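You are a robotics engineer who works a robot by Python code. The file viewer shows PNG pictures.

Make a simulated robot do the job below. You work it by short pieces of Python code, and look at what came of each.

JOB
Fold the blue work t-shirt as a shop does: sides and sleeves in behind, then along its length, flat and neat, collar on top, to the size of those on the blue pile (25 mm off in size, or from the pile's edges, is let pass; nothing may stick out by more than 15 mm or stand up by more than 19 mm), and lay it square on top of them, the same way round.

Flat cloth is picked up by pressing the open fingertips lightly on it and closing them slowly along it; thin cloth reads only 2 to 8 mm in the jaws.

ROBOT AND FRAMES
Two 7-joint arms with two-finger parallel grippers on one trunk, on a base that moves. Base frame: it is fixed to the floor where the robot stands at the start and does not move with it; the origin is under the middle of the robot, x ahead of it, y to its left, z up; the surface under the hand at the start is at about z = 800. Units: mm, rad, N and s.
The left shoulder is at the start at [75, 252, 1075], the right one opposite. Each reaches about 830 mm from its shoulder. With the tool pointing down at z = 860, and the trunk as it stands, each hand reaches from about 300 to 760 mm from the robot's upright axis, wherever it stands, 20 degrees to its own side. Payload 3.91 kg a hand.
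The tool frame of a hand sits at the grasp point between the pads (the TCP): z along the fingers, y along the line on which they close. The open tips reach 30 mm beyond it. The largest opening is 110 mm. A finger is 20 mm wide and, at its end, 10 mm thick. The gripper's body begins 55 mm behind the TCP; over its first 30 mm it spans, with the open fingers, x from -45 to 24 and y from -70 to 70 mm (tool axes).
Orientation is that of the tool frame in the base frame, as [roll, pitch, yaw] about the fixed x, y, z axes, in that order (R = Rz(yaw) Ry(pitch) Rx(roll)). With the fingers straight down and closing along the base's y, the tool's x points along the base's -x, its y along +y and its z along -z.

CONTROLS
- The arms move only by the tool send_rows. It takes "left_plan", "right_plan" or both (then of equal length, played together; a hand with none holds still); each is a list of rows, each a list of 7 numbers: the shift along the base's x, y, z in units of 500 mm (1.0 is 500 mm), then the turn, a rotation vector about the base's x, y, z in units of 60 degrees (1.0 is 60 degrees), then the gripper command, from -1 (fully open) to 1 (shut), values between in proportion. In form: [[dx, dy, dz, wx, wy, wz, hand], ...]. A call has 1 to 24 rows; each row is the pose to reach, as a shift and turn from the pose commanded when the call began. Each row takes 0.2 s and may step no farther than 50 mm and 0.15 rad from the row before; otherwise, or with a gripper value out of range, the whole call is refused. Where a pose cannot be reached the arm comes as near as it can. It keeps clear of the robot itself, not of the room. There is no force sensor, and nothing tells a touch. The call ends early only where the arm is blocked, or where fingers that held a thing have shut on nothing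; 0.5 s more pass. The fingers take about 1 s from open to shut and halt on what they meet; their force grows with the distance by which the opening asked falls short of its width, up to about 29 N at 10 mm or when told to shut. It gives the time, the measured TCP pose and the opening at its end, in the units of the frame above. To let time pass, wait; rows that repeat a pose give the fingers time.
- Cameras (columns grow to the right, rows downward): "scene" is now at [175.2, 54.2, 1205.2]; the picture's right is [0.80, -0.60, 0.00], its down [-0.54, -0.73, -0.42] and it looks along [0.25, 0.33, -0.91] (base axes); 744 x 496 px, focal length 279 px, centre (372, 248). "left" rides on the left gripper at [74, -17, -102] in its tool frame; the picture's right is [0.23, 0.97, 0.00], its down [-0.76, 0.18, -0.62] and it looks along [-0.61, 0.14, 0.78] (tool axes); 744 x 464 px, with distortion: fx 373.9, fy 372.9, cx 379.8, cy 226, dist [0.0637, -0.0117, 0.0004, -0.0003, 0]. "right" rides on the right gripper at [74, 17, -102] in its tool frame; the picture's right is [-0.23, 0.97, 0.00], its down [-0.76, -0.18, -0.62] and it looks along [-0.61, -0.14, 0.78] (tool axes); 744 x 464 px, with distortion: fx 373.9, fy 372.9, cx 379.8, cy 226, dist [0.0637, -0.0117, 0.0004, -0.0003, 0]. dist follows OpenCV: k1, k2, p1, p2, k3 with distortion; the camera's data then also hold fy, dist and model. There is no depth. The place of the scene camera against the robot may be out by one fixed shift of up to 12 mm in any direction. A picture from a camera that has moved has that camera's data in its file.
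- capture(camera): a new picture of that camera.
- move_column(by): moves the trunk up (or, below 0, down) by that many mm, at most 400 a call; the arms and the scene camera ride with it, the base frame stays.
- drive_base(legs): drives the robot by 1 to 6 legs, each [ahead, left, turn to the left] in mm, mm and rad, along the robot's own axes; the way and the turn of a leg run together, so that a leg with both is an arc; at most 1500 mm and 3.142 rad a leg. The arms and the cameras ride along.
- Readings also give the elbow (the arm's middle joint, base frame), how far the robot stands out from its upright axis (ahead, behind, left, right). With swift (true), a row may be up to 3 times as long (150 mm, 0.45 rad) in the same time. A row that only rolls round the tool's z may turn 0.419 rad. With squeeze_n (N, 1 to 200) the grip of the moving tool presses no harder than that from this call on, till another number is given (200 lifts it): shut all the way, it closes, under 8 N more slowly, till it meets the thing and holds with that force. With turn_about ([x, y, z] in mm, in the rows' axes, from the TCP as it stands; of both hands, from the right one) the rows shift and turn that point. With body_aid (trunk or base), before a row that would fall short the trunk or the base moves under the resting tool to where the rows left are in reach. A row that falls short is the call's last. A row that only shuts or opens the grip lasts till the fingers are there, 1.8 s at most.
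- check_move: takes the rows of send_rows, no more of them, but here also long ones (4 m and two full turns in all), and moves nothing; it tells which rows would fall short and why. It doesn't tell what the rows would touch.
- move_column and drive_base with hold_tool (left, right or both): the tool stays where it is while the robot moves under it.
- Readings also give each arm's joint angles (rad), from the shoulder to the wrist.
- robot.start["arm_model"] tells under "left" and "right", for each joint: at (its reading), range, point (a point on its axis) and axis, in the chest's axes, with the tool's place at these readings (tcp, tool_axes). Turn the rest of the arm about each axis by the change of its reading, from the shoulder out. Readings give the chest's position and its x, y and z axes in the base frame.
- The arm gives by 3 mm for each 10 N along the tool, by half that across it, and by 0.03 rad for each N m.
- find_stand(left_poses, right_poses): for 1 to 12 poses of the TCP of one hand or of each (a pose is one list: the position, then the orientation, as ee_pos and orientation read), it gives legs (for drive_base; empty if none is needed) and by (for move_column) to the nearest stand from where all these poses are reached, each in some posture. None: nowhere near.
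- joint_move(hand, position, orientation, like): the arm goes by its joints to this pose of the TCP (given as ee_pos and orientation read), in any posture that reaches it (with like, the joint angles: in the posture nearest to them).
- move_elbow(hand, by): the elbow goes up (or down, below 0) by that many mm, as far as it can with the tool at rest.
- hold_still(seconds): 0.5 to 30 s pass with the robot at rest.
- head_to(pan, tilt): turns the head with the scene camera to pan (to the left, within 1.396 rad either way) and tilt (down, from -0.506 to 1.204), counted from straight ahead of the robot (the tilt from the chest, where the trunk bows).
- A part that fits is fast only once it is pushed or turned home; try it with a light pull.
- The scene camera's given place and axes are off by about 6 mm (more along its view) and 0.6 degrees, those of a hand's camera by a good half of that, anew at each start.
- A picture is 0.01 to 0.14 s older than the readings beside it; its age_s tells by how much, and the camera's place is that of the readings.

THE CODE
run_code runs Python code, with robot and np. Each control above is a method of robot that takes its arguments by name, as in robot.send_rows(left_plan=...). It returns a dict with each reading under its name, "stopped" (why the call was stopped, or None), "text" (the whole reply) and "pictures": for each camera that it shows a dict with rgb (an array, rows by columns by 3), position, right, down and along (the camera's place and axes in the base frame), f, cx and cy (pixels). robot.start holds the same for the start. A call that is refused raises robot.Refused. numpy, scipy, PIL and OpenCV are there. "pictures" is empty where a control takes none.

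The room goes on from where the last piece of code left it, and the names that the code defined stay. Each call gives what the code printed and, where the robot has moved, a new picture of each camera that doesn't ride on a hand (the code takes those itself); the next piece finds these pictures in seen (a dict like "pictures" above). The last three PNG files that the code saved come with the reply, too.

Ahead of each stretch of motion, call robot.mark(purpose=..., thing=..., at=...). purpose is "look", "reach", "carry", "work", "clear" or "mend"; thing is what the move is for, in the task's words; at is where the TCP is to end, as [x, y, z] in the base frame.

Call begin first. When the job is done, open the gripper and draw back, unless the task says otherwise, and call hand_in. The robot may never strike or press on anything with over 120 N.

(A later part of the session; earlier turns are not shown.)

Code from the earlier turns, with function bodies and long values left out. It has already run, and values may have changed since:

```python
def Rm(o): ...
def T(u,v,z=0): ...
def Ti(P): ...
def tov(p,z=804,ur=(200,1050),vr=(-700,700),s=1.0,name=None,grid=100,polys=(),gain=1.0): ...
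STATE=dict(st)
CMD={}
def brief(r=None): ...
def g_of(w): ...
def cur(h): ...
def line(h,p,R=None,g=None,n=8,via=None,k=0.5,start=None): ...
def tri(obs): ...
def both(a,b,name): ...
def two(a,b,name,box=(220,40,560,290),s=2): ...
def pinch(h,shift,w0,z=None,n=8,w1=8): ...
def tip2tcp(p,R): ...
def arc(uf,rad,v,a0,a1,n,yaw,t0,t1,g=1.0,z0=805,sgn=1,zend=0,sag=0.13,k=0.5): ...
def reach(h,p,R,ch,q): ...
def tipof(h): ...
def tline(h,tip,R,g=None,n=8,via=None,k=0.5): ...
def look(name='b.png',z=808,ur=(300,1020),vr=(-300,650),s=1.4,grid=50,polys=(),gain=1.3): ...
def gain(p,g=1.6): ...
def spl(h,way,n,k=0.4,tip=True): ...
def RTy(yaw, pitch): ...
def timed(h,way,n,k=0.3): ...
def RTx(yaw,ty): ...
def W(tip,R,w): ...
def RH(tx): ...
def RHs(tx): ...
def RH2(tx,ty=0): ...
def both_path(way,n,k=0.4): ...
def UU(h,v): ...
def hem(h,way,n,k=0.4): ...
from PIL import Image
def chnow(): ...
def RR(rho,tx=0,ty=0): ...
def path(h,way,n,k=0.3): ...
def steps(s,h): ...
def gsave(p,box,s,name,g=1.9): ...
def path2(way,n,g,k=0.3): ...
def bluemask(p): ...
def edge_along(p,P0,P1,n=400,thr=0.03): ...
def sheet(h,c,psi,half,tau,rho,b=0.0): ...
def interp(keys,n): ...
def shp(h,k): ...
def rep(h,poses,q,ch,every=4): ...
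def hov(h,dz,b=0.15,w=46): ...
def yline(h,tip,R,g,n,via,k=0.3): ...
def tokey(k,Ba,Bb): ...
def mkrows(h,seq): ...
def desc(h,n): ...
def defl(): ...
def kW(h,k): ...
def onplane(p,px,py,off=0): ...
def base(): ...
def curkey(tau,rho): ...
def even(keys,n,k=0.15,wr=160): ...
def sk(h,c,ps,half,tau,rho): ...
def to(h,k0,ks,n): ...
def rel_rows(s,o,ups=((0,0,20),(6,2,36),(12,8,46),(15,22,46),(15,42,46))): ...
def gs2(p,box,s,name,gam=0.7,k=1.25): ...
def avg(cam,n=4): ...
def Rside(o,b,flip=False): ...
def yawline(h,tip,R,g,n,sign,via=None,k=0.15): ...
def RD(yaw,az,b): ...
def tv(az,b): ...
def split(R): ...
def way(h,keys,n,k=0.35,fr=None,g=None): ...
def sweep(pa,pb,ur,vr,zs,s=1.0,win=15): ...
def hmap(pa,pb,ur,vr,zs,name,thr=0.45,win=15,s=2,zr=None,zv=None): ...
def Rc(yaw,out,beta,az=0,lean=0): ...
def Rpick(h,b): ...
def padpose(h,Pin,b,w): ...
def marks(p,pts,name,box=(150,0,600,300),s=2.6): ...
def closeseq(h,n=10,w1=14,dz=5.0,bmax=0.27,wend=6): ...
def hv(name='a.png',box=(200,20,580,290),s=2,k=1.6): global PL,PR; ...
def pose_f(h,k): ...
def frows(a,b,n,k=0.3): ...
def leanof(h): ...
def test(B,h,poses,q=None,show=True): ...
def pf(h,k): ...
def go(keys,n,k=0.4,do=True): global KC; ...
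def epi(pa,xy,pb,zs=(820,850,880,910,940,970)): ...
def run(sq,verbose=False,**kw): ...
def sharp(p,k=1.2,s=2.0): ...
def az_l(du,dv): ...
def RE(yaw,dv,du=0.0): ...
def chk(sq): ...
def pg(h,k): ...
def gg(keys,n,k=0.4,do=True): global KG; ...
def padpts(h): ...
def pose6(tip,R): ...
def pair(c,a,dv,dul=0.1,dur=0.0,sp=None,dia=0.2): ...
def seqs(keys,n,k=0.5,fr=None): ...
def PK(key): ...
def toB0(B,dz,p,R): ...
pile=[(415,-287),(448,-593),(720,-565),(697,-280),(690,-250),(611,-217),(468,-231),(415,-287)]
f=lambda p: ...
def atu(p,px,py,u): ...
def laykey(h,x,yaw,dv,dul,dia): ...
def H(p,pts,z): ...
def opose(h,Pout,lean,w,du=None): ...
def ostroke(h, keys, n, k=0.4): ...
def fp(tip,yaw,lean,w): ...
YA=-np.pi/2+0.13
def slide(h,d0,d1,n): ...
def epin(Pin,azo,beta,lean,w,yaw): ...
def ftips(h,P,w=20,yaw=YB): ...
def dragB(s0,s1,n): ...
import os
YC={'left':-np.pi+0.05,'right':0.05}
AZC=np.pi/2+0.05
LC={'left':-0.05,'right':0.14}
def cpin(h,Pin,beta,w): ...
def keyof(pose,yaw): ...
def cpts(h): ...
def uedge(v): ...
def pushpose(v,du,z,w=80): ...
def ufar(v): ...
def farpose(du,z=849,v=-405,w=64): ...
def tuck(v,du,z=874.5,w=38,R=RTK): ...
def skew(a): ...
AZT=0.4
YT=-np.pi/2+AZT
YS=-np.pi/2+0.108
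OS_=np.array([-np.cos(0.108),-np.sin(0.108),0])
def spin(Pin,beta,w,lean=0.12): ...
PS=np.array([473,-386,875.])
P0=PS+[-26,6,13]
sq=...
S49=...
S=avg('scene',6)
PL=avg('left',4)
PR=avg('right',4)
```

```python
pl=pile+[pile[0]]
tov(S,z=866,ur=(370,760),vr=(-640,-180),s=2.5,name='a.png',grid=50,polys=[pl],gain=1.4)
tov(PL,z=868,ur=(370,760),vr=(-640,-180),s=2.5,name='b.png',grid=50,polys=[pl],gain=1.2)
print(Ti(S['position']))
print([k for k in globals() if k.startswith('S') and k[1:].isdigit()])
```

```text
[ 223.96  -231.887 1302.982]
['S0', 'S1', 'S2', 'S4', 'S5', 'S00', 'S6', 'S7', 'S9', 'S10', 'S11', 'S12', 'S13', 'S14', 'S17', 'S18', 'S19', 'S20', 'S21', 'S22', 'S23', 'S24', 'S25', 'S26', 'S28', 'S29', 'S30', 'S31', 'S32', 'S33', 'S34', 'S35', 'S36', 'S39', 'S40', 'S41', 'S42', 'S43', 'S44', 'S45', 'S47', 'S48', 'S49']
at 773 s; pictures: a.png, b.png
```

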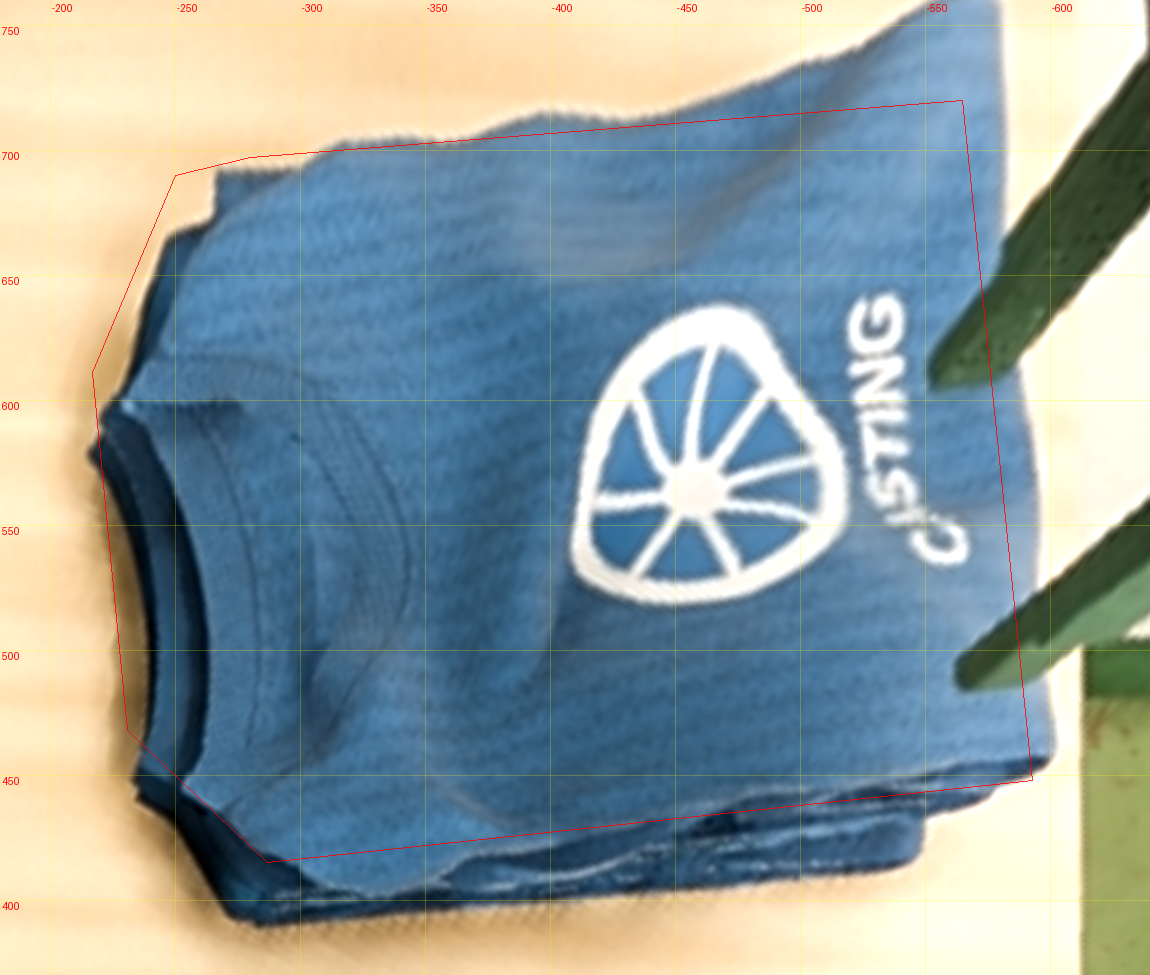

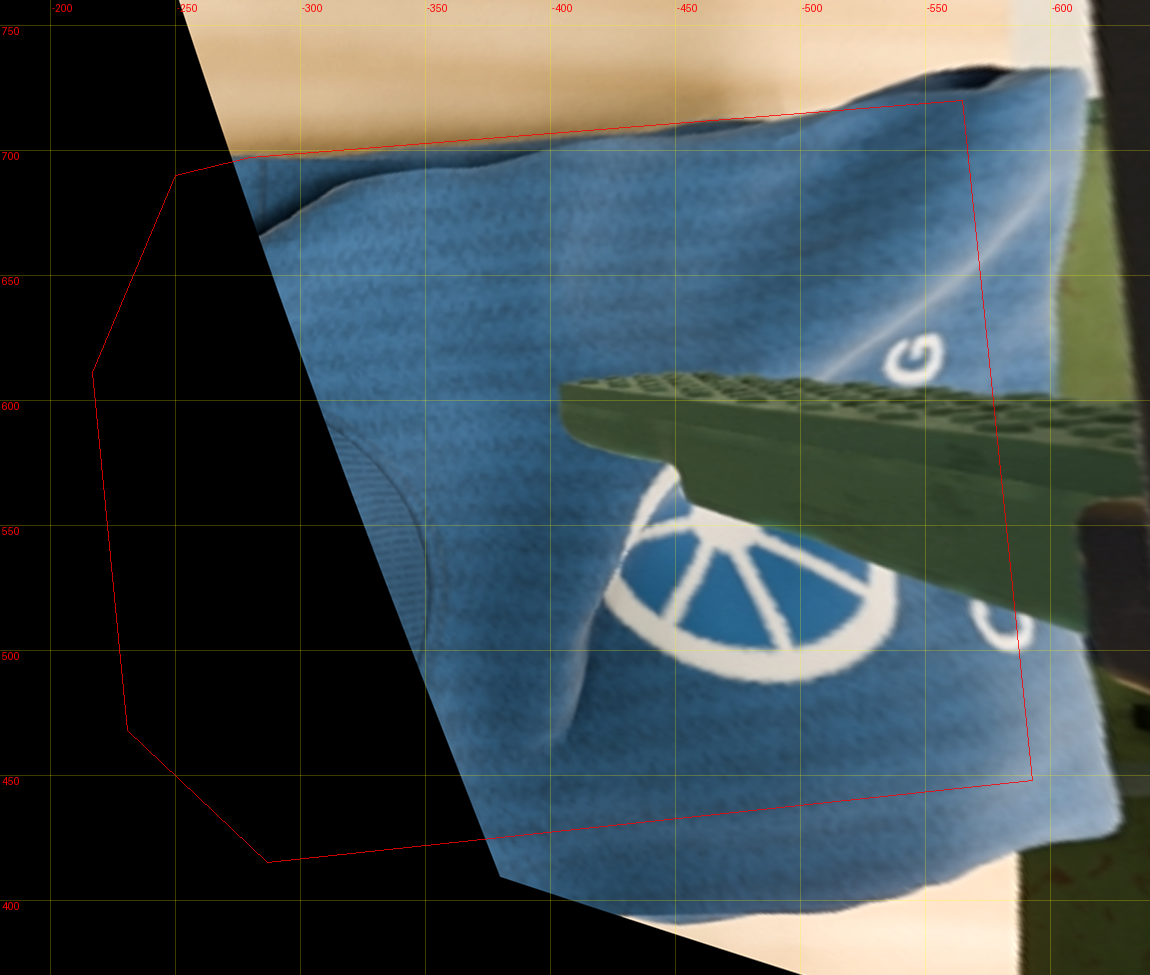

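```python
for h in('left','right'): CMD[h]=[np.array(STATE[h+'_ee_pos']),Rm(STATE[h+'_orientation']),CMD[h][2]]
PC={'left':np.array([606,-257,868.]),'right':np.array([455,-278,863.])}
sq={'left':way('left',[([640,-262,965],YC['left']+0.45,-1.4,0.12),keyof(cpin('left',PC['left']+[0,0,36],0.10,40),YC['left'])],16,k=0.5,g=g_of(40),fr=[0.6,1]),
    'right':way('right',[([445,-335,965],YC['right']-0.45,-0.9,0.12),keyof(cpin('right',PC['right']+[0,0,36],0.10,40),YC['right'])],16,k=0.5,g=g_of(40),fr=[0.6,1])}
print({h:steps(sq[h],h) for h in sq})
ex={h:sq[h]+[cpin(h,PC[h],0.10,40),cpin(h,PC[h],0.27,10),cpin(h,PC[h]+[22,16,10],0.3,10)] for h in sq}
t=chk(ex); print(t)
if 'every' in t:
    robot.mark(purpose='reach',thing='collar tips of the blue t-shirt',at=[float(x) for x in T(*cpin('right',PC['right'],0.10,40)[0])])
    run(sq)
    PL50=PL=avg('left',3); PR50=PR=avg('right',3)
    gs2(PL,(200,0,744,330),2.4,'a.png'); gs2(PR,(0,0,544,330),2.4,'b.png')
```

```text
{'left': array([12.816,  0.147]), 'right': array([18.472,  0.132])}
every row is in reach
t 776.6 stopped None base [  78.4 -136.4] -0.582 chest [133.4, -136.7, 1182.5]
  left [ 606.8 -234.1  931.5] rot [-0.076 -0.16  -3.094] w 39.5 q [1.637, 0.798, -1.295, 1.82, 1.401, -1.553, -1.534] elb [ 584.   92. 1100.]
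  right [ 448.8 -255.9  926.6] rot [-0.1   -0.143  0.062] w 39.5 q [1.862, -0.065, -1.658, 1.726, -1.859, 1.546, -1.979] elb [ 287. -515. 1136.]
at 777 s; pictures: scene, a.png, b.png
```

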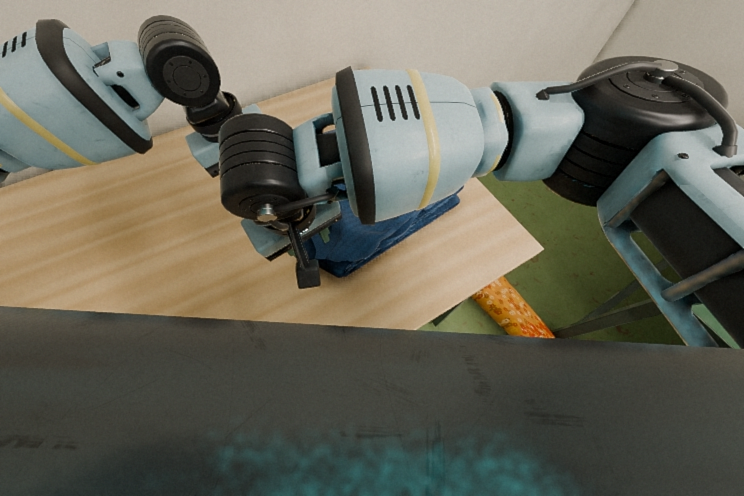

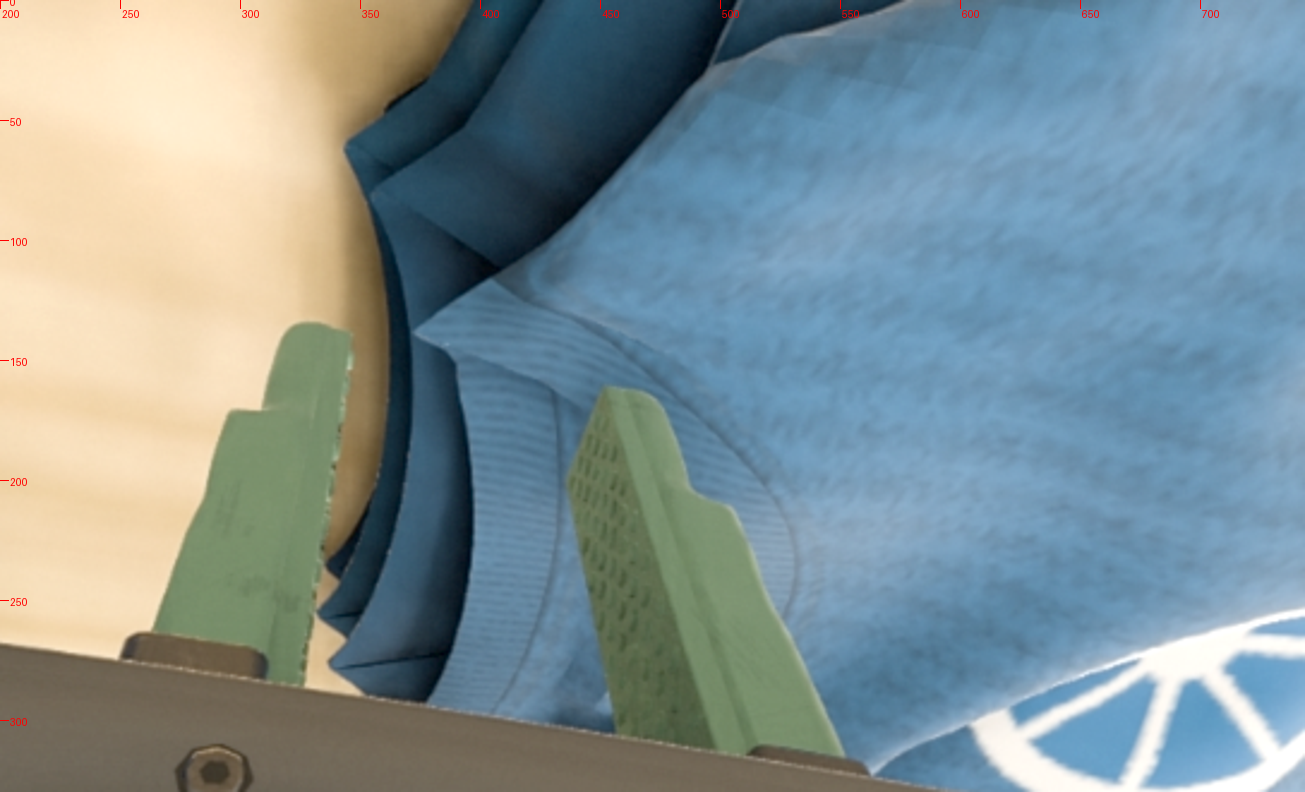

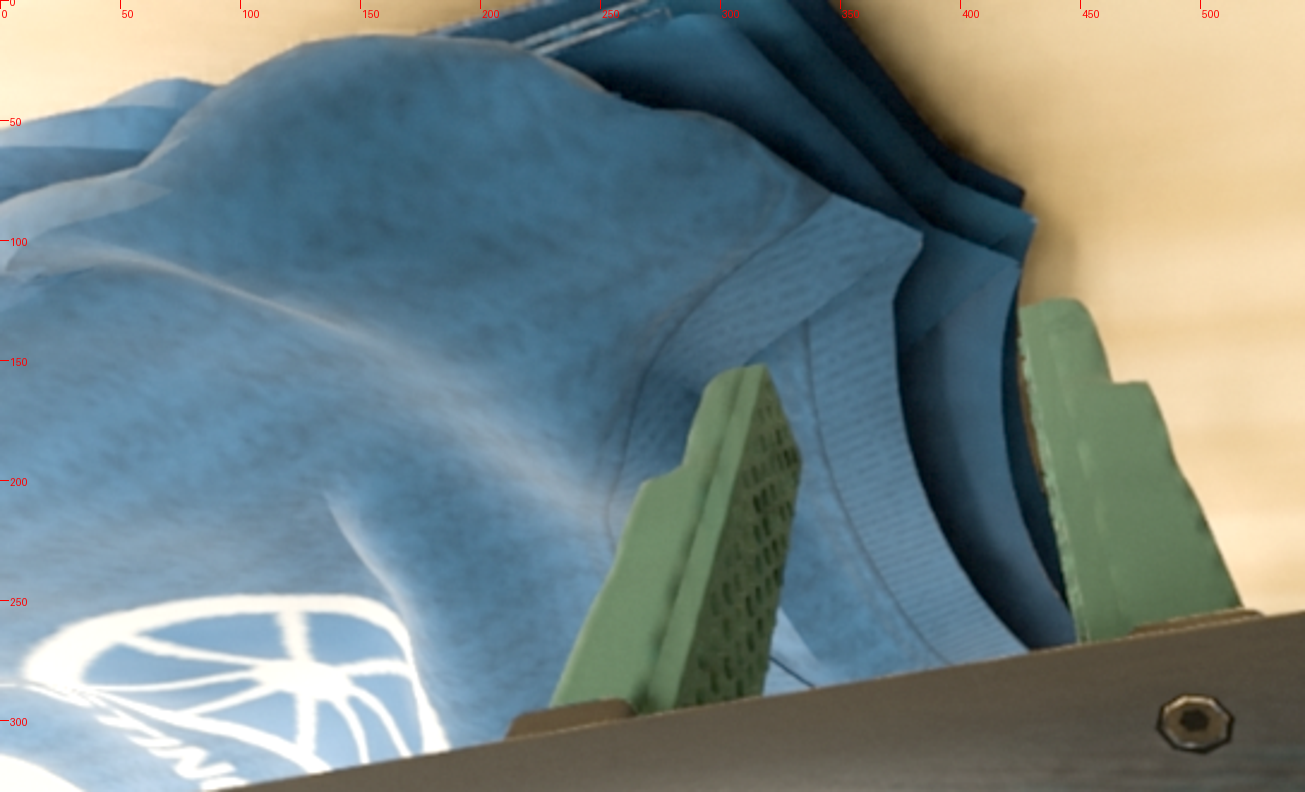

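```python
sp=lambda x,y:(240+x/5.5,85+y/5.5)
print('far tip',tri([(PL,372.5,138.5),(S49,*sp(162,638))]),H(PL,[(372.5,138.5)],870))
print('near tip',tri([(PR,384,98),(S49,*sp(413,958))]),H(PR,[(384,98)],864))
print('pile far tip',tri([(PL,354,81),(S49,*sp(145,660))]),H(PL,[(354,81)],855))
print('pile near tip',tri([(PR,424,108),(PL,337,276)]),H(PR,[(424,108)],855))
print('pile near shoulder',H(PR,[(385,96),(295,6),(262,10)],855),'far shoulder',H(PL,[(394,53),(425,0)],855))
print('hem corner',H(PL,[(495,27),(507,0)],862))
def cpts(h,w=40,b=0.10):
    a,R,g=cpin(h,PC[h],b,w); tip=a+30*R[:,2]
    return [tip+s*R[:,1]*w/2+k*R[:,0]*10 for s in(-1,1) for k in(-1,1)]
marks(PL,cpts('left'),'a.png',box=(250,20,560,260),s=3.2); marks(PR,cpts('right'),'b.png',box=(200,20,510,260),s=3.2)
Image.fromarray(np.hstack([np.array(Image.open('a.png')),np.array(Image.open('b.png'))])).save('c.png'); os.remove('a.png'); os.remove('b.png')
print(np.round(cpts('left'),1),np.round(cpts('right'),1))
```

```text
far tip (array([ 596.3, -231.8,  867.8]), [array([-6.7, -0.8]), array([ 1.4, -1. ])]) [(598, -234)]
near tip (array([ 431.7, -251.2,  888.2]), [array([-0.4, -0.8]), array([-0.1, -0.1])]) [(445, -255)]
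pile far tip (array([ 610.9, -221.7,  842.8]), [array([-4.3, -0.7]), array([ 0.9, -0.6])]) [(616, -222)]
pile near tip (array([ 466.1, -241.3,  841.1]), [array([-4.6,  1.3]), array([-3.1, -0.4])]) [(458, -238)]
pile near shoulder [(449, -255), (408, -284), (408, -297)] far shoulder [(631, -236), (653, -243)]
hem corner [(652, -272), (661, -272)]
[[ 594.  -217.7  864.5]
 [ 614.  -216.8  863.5]
 [ 596.  -257.4  868.5]
 [ 616.  -256.6  867.5]] [[ 464.9 -277.4  864.4]
 [ 445.1 -278.6  861.6]
 [ 462.9 -237.6  860.4]
 [ 443.1 -238.9  857.6]]
at 777 s; pictures: c.png
```

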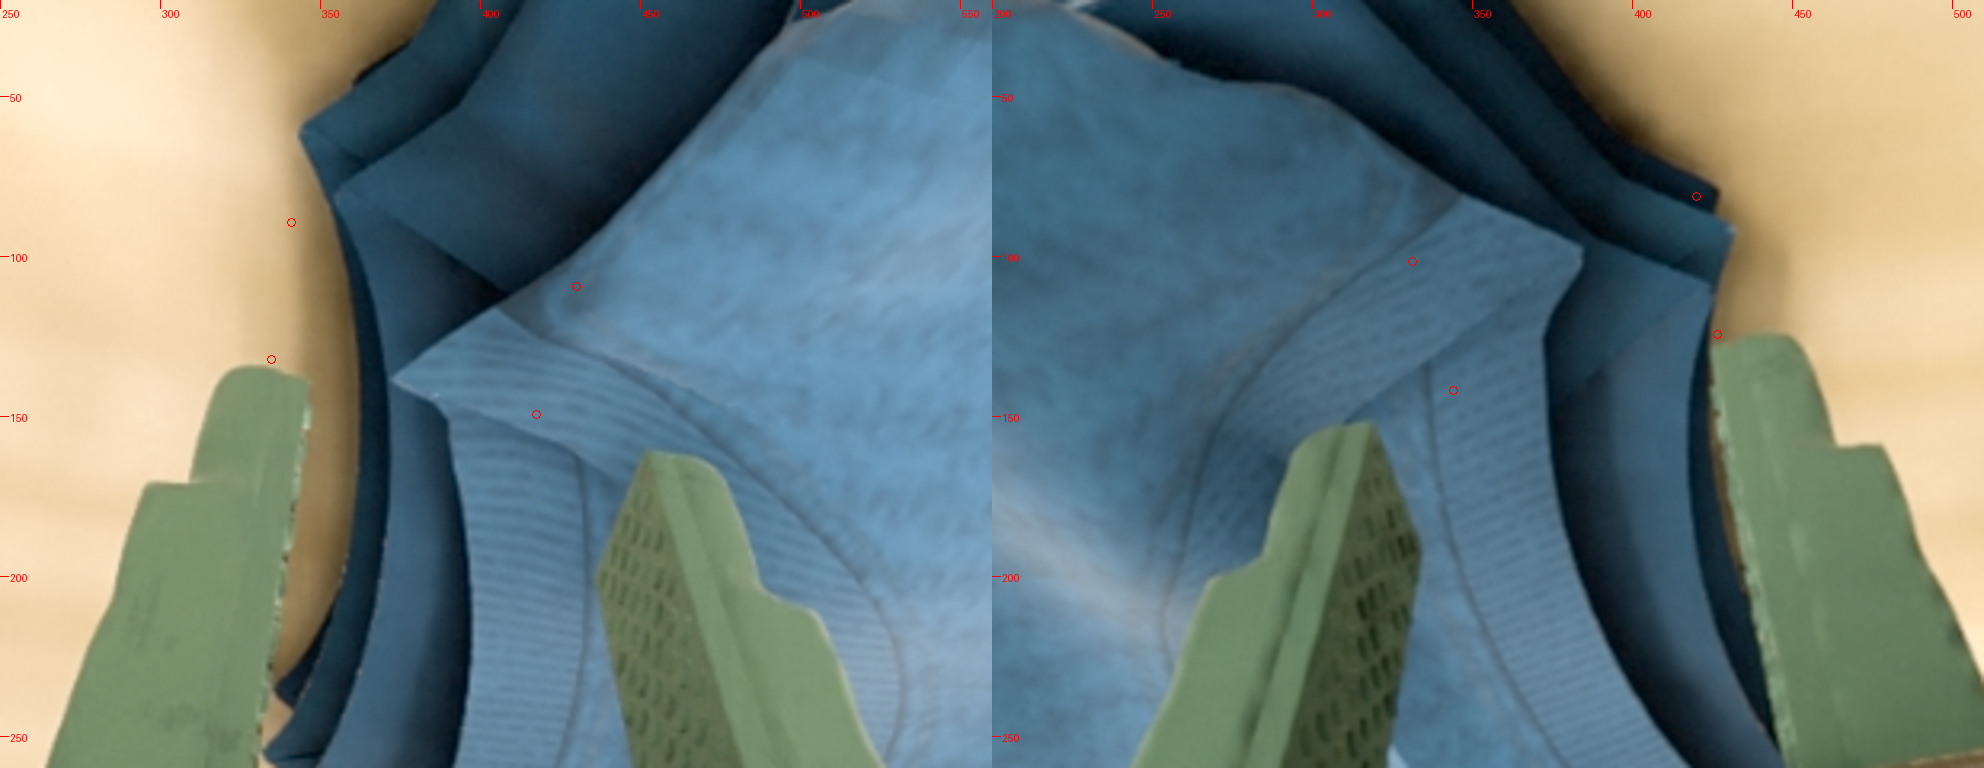

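```python
for h in('left','right'): CMD[h]=[np.array(STATE[h+'_ee_pos']),Rm(STATE[h+'_orientation']),CMD[h][2]]
PC={'left':np.array([603,-260,867.5]),'right':np.array([451,-281,863.])}
run({h:line(h,*cpin(h,PC[h],0.08,38),n=5,k=0.7) for h in PC},quiet=True); defl()
PL=avg('left',2); PR=avg('right',2); two(dict(PL,rgb=f(PL)),dict(PR,rgb=f(PR)),'b.png',(220,40,540,280),3)
```

```text
left defl [-0.2 -0.   0.5] pads [array([ 600.8, -221.6,  864.8]), array([ 602.6, -260.9,  868.1])]
right defl [1.2 0.4 0.6] pads [array([ 452.1, -281.4,  863.6]), array([ 450.2, -242.1,  860.5])]
at 778 s; pictures: scene, b.png
```

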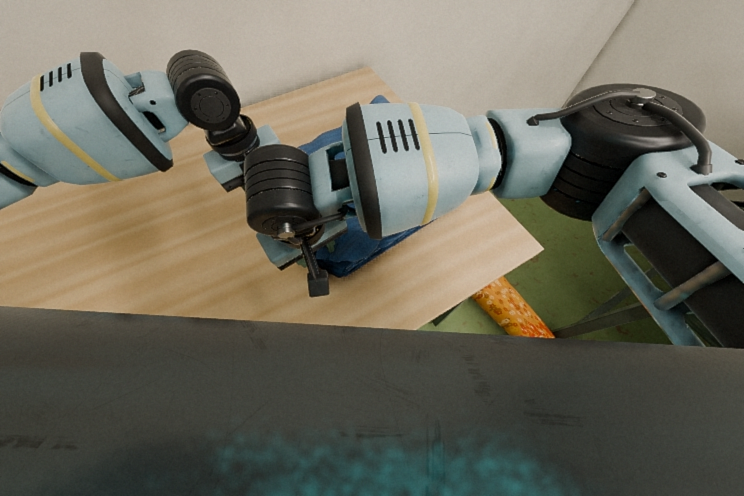

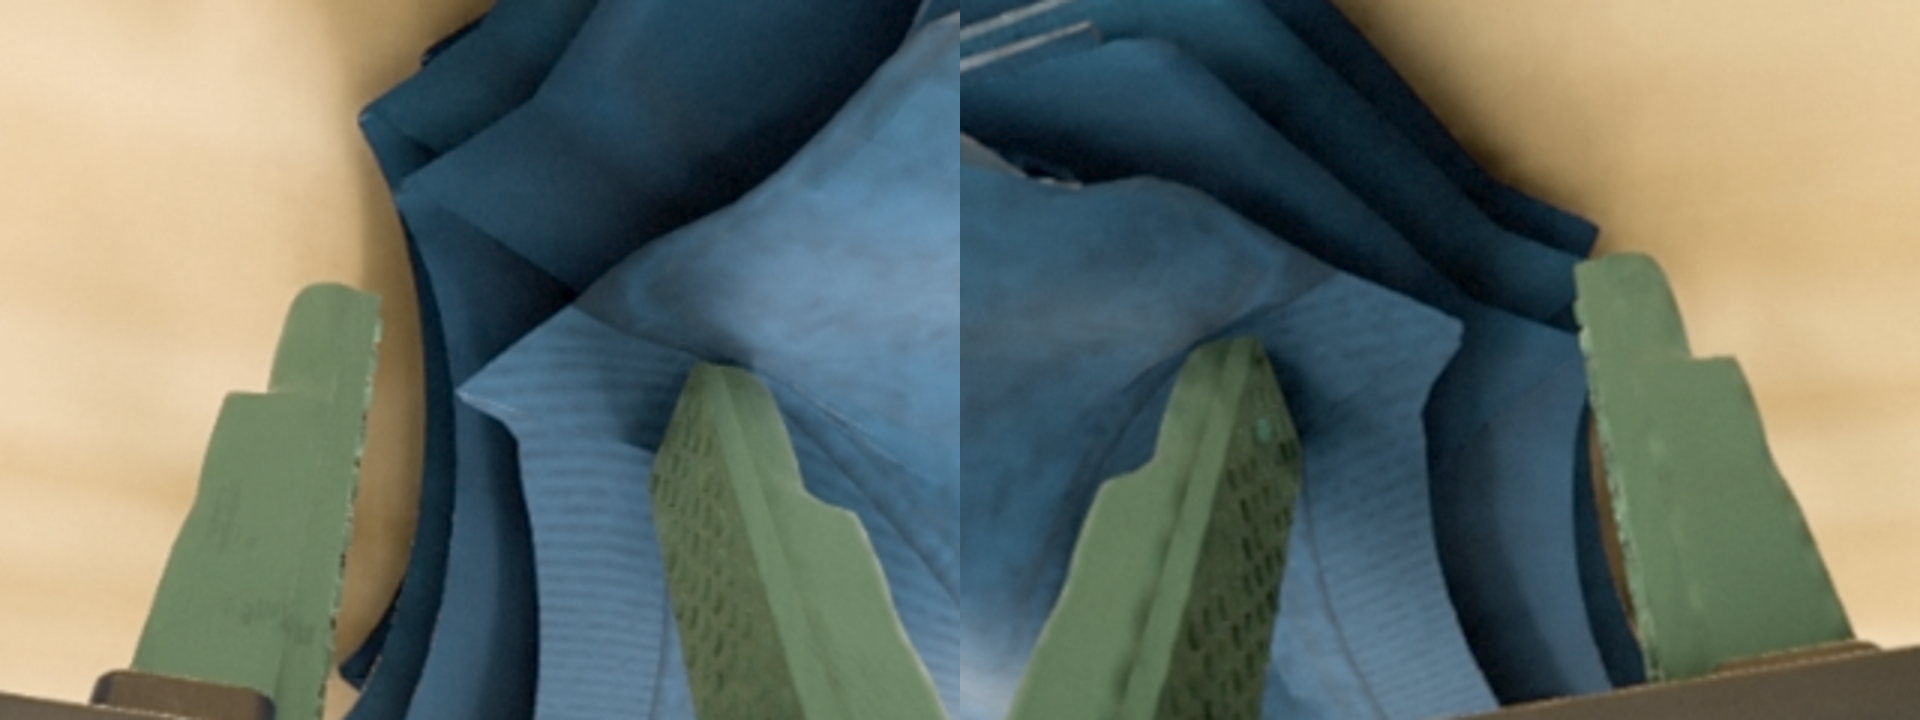

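```python
PC['left'][2]=866.5; PC['right'][2]=861.8
sq={}
for h in PC:
    s=[cpin(h,PC[h],min(0.24,np.arcsin(3.6/w)),w) for w in (34,29,24,20,16,13)]
    a,R,g=cpin(h,PC[h],0.26,7); sq[h]=s+[(a,R,1.0),(a,R,1.0)]
run(sq,quiet=True); defl(); print(STATE['left_grip_width'],STATE['right_grip_width'])
PL=avg('left',2); PR=avg('right',2); two(dict(PL,rgb=f(PL)),dict(PR,rgb=f(PR)),'b.png',(220,20,540,280),3)
```

```text
left defl [-0.4  0.2  1.9] pads [array([ 602.3, -254.1,  866.9]), array([ 602.5, -259.1,  868.3])]
right defl [-0.1  1.7  1. ] pads [array([ 450.8, -278.6,  862.6]), array([ 450.5, -272.9,  861.1])]
5.2 5.9
at 780 s; pictures: scene, b.png
```

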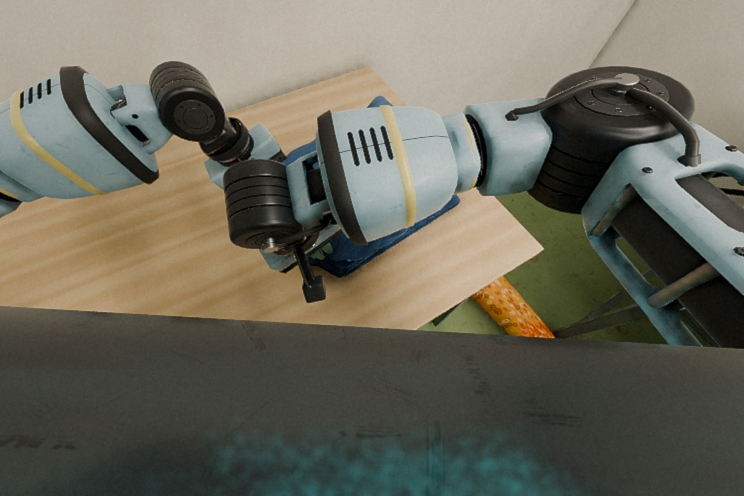

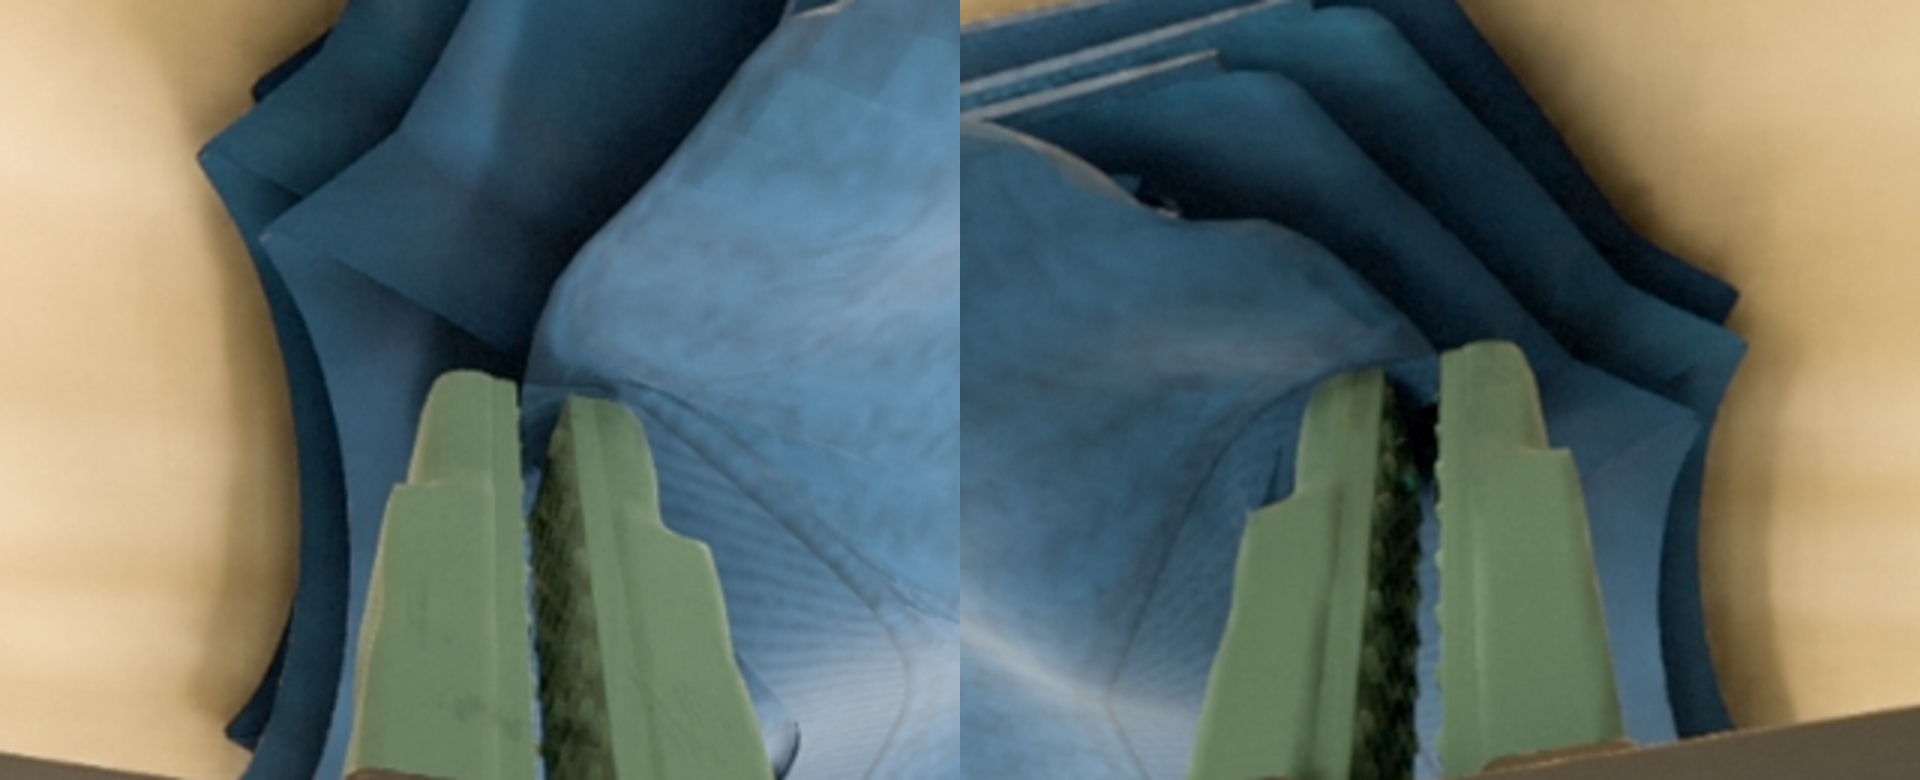

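```python
D1={'left':np.array([21,8,9.]),'right':np.array([22,15,12.])}
robot.mark(purpose='work',thing='collar end of the blue t-shirt, drawn square on the pile',at=[float(x) for x in T(*(cur('right')[0]+D1['right']))])
sq={}
for h in PC:
    p0,R0_,g0=cur(h); sq[h]=line(h,p0+D1[h],R0_,1.0,n=7,via=p0+[4,3,20],k=0.6)
run(sq,quiet=True); defl(); print(STATE['left_grip_width'],STATE['right_grip_width'])
PL51=PL=avg('left',3); PR51=PR=avg('right',3); S=avg('scene',4)
gs2(PL,(200,0,744,330),2.4,'a.png'); gs2(PR,(0,0,544,330),2.4,'b.png'); gs2(S,(240,85,480,290),4,'c.png')
```

```text
left defl [-1.  -0.8  2.5] pads [array([ 622.7, -248.5,  876.9]), array([ 622.8, -250.5,  877.5])]
right defl [-0.3  0.5  0.3] pads [array([ 472.7, -263.3,  873.5]), array([ 472.6, -261. ,  872.9])]
2.1 2.4
at 782 s; pictures: scene, a.png, b.png, c.png
```

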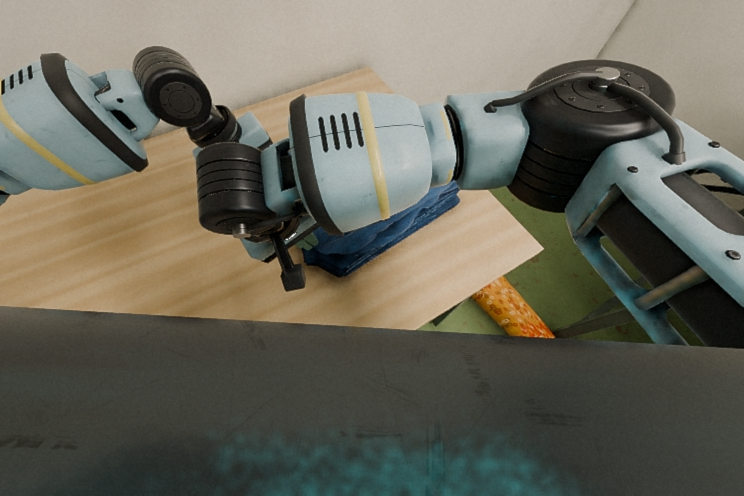

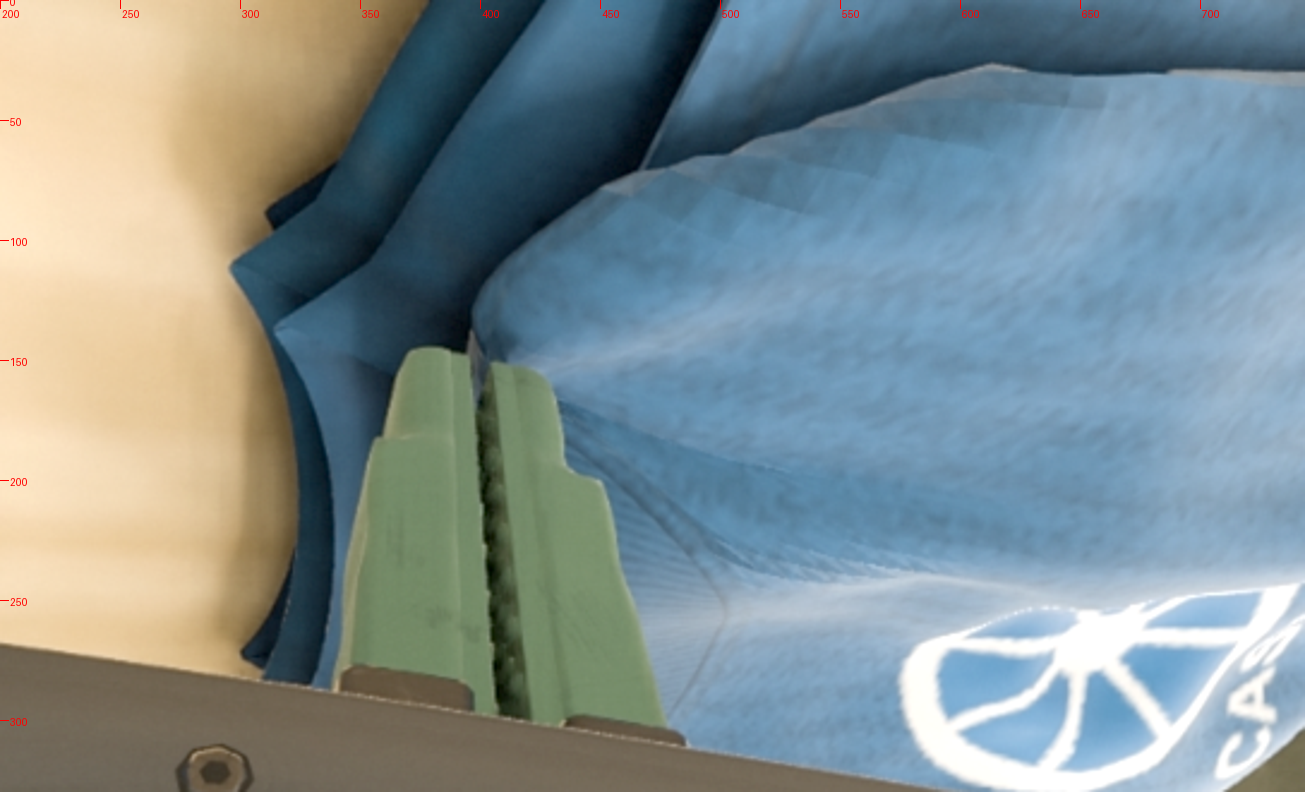

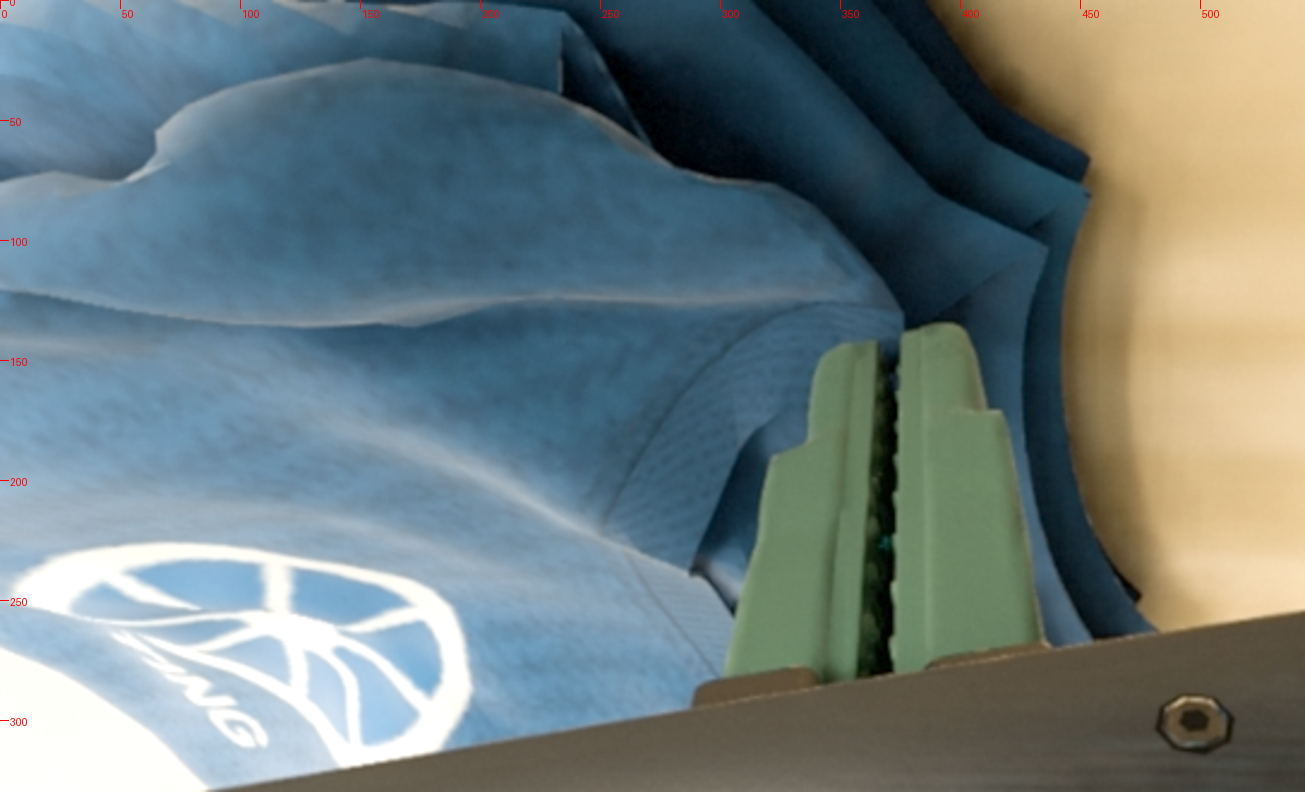

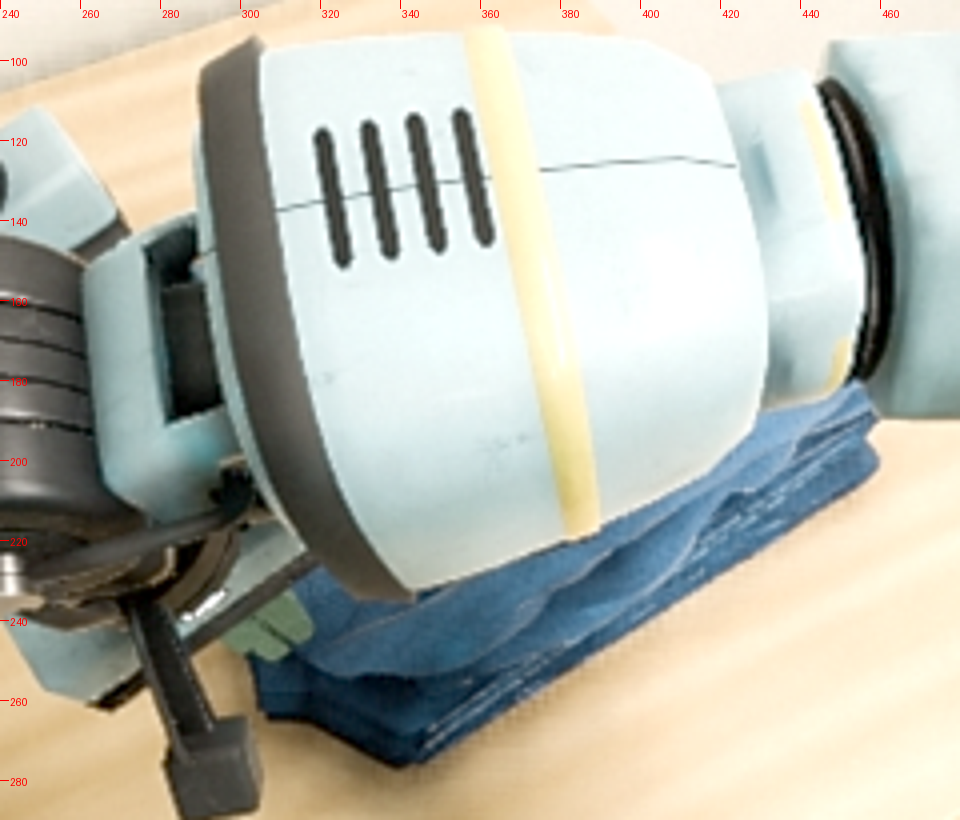

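```python
tov(PL,z=868,ur=(370,760),vr=(-560,-180),s=2.2,name='a.png',grid=50,polys=[pl],gain=1.3)
tov(PR,z=868,ur=(370,760),vr=(-560,-180),s=2.2,name='b.png',grid=50,polys=[pl],gain=1.3)
Image.fromarray(np.hstack([np.array(Image.open('a.png')),np.array(Image.open('b.png'))])).save('c.png'); os.remove('a.png'); os.remove('b.png')
print('near front edge',H(PR,[(322,77),(280,69),(233,40),(155,25),(90,38),(65,55),(55,74),(0,75)],872))
print('near hem',H(PR,[(234,5),(268,57),(200,2),(130,1)],865))
print('far front edge',H(PL,[(450,78),(467,70),(505,63),(560,43),(612,27),(690,29)],872))
print('far hem',H(PL,[(467,70),(498,0)],863))
```

```text
near front edge [(438, -273), (434, -287), (424, -300), (418, -325), (420, -354), (425, -371), (431, -383), (431, -410)]
near hem [(416, -299), (433, -295), (415, -310), (412, -336)]
far front edge [(656, -263), (660, -268), (665, -281), (674, -299), (683, -315), (688, -349)]
far hem [(657, -274), (680, -274)]
at 782 s; pictures: c.png
```

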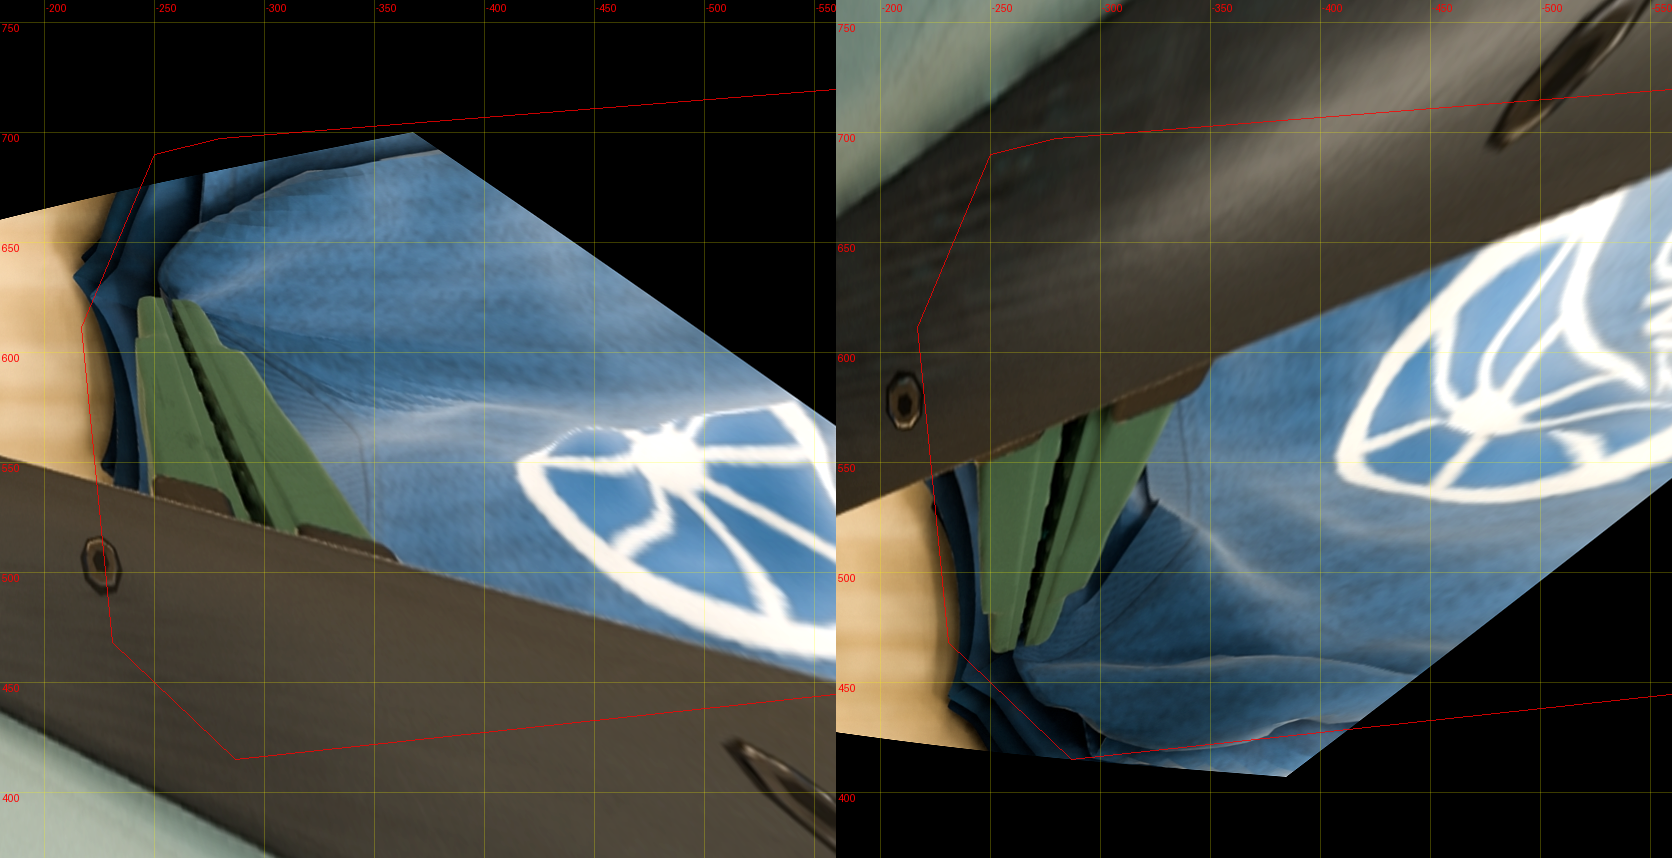

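```python
PE={'left':np.array([622,-250,869.5]),'right':np.array([464,-264,865.5])}
run({h:line(h,*cpin(h,PE[h],0.24,7)[:2],1.0,n=4,k=0.7) for h in PE},quiet=True); defl()
robot.mark(purpose='clear',thing='collar tips of the blue t-shirt',at=[float(x) for x in T(440,-410,1085)])
sq={}
for h in PE:
    P0=PE[h]+[0,0,0.5]
    sq[h]=[cpin(h,P0,0.18,14),cpin(h,P0+[0,1,0],0.08,30),cpin(h,P0+[0,10,-1],0.03,40),cpin(h,P0+[-1,22,-1],0.02,44),cpin(h,P0+[-2,34,0],0.02,46),cpin(h,P0+[-2,40,14],0.02,48)]
run(sq,quiet=True)
sq={'left':way('left',[([650,-225,960],-np.pi+0.05,-1.2,0.08),([690,-385,1055],-np.pi+0.1,-1.3,0.2)],12,k=0.55,g=g_of(70)),
    'right':way('right',[([452,-245,960],0.1,-0.5,0.08),([440,-410,1055],0.15,-1.5,0.02)],12,k=0.55,g=g_of(70))}
robot.mark(purpose='look',thing='the blue t-shirt on the pile, to measure it',at=[float(x) for x in T(440,-410,1085)])
run(sq)
S52=S=avg('scene',6); PL52=PL=avg('left',4); PR52=PR=avg('right',4)
gs2(S,(240,85,480,290),5.5,'a.png'); gs2(PL,(60,0,744,330),2,'b.png'); gs2(PR,(0,0,684,330),2,'c.png')
```

```text
left defl [ 1.  -2.1  4.7] pads [array([ 622.8, -247.9,  873.2]), array([ 622.9, -249.9,  873.7])]
right defl [ 0.9 -0.3  0.4] pads [array([ 464.7, -262. ,  865.3]), array([ 464.6, -259.7,  864.7])]
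t 788.9 stopped None base [  78.4 -136.3] -0.582 chest [133.5, -136.0, 1182.1]
  left [ 687.9 -378.5 1083.8] rot [ 0.065 -0.292 -3.032] w 70.3 q [1.963, 0.34, -1.223, 1.114, 1.403, -1.679, -1.717] elb [ 579.  -64. 1183.]
  right [ 440.3 -408.9 1085.2] rot [-0.018  0.003  0.147] w 68.6 q [2.082, 0.293, -1.405, 1.705, -1.447, 1.765, -2.44] elb [ 219. -613. 1216.]
at 789 s; pictures: scene, a.png, b.png, c.png
```

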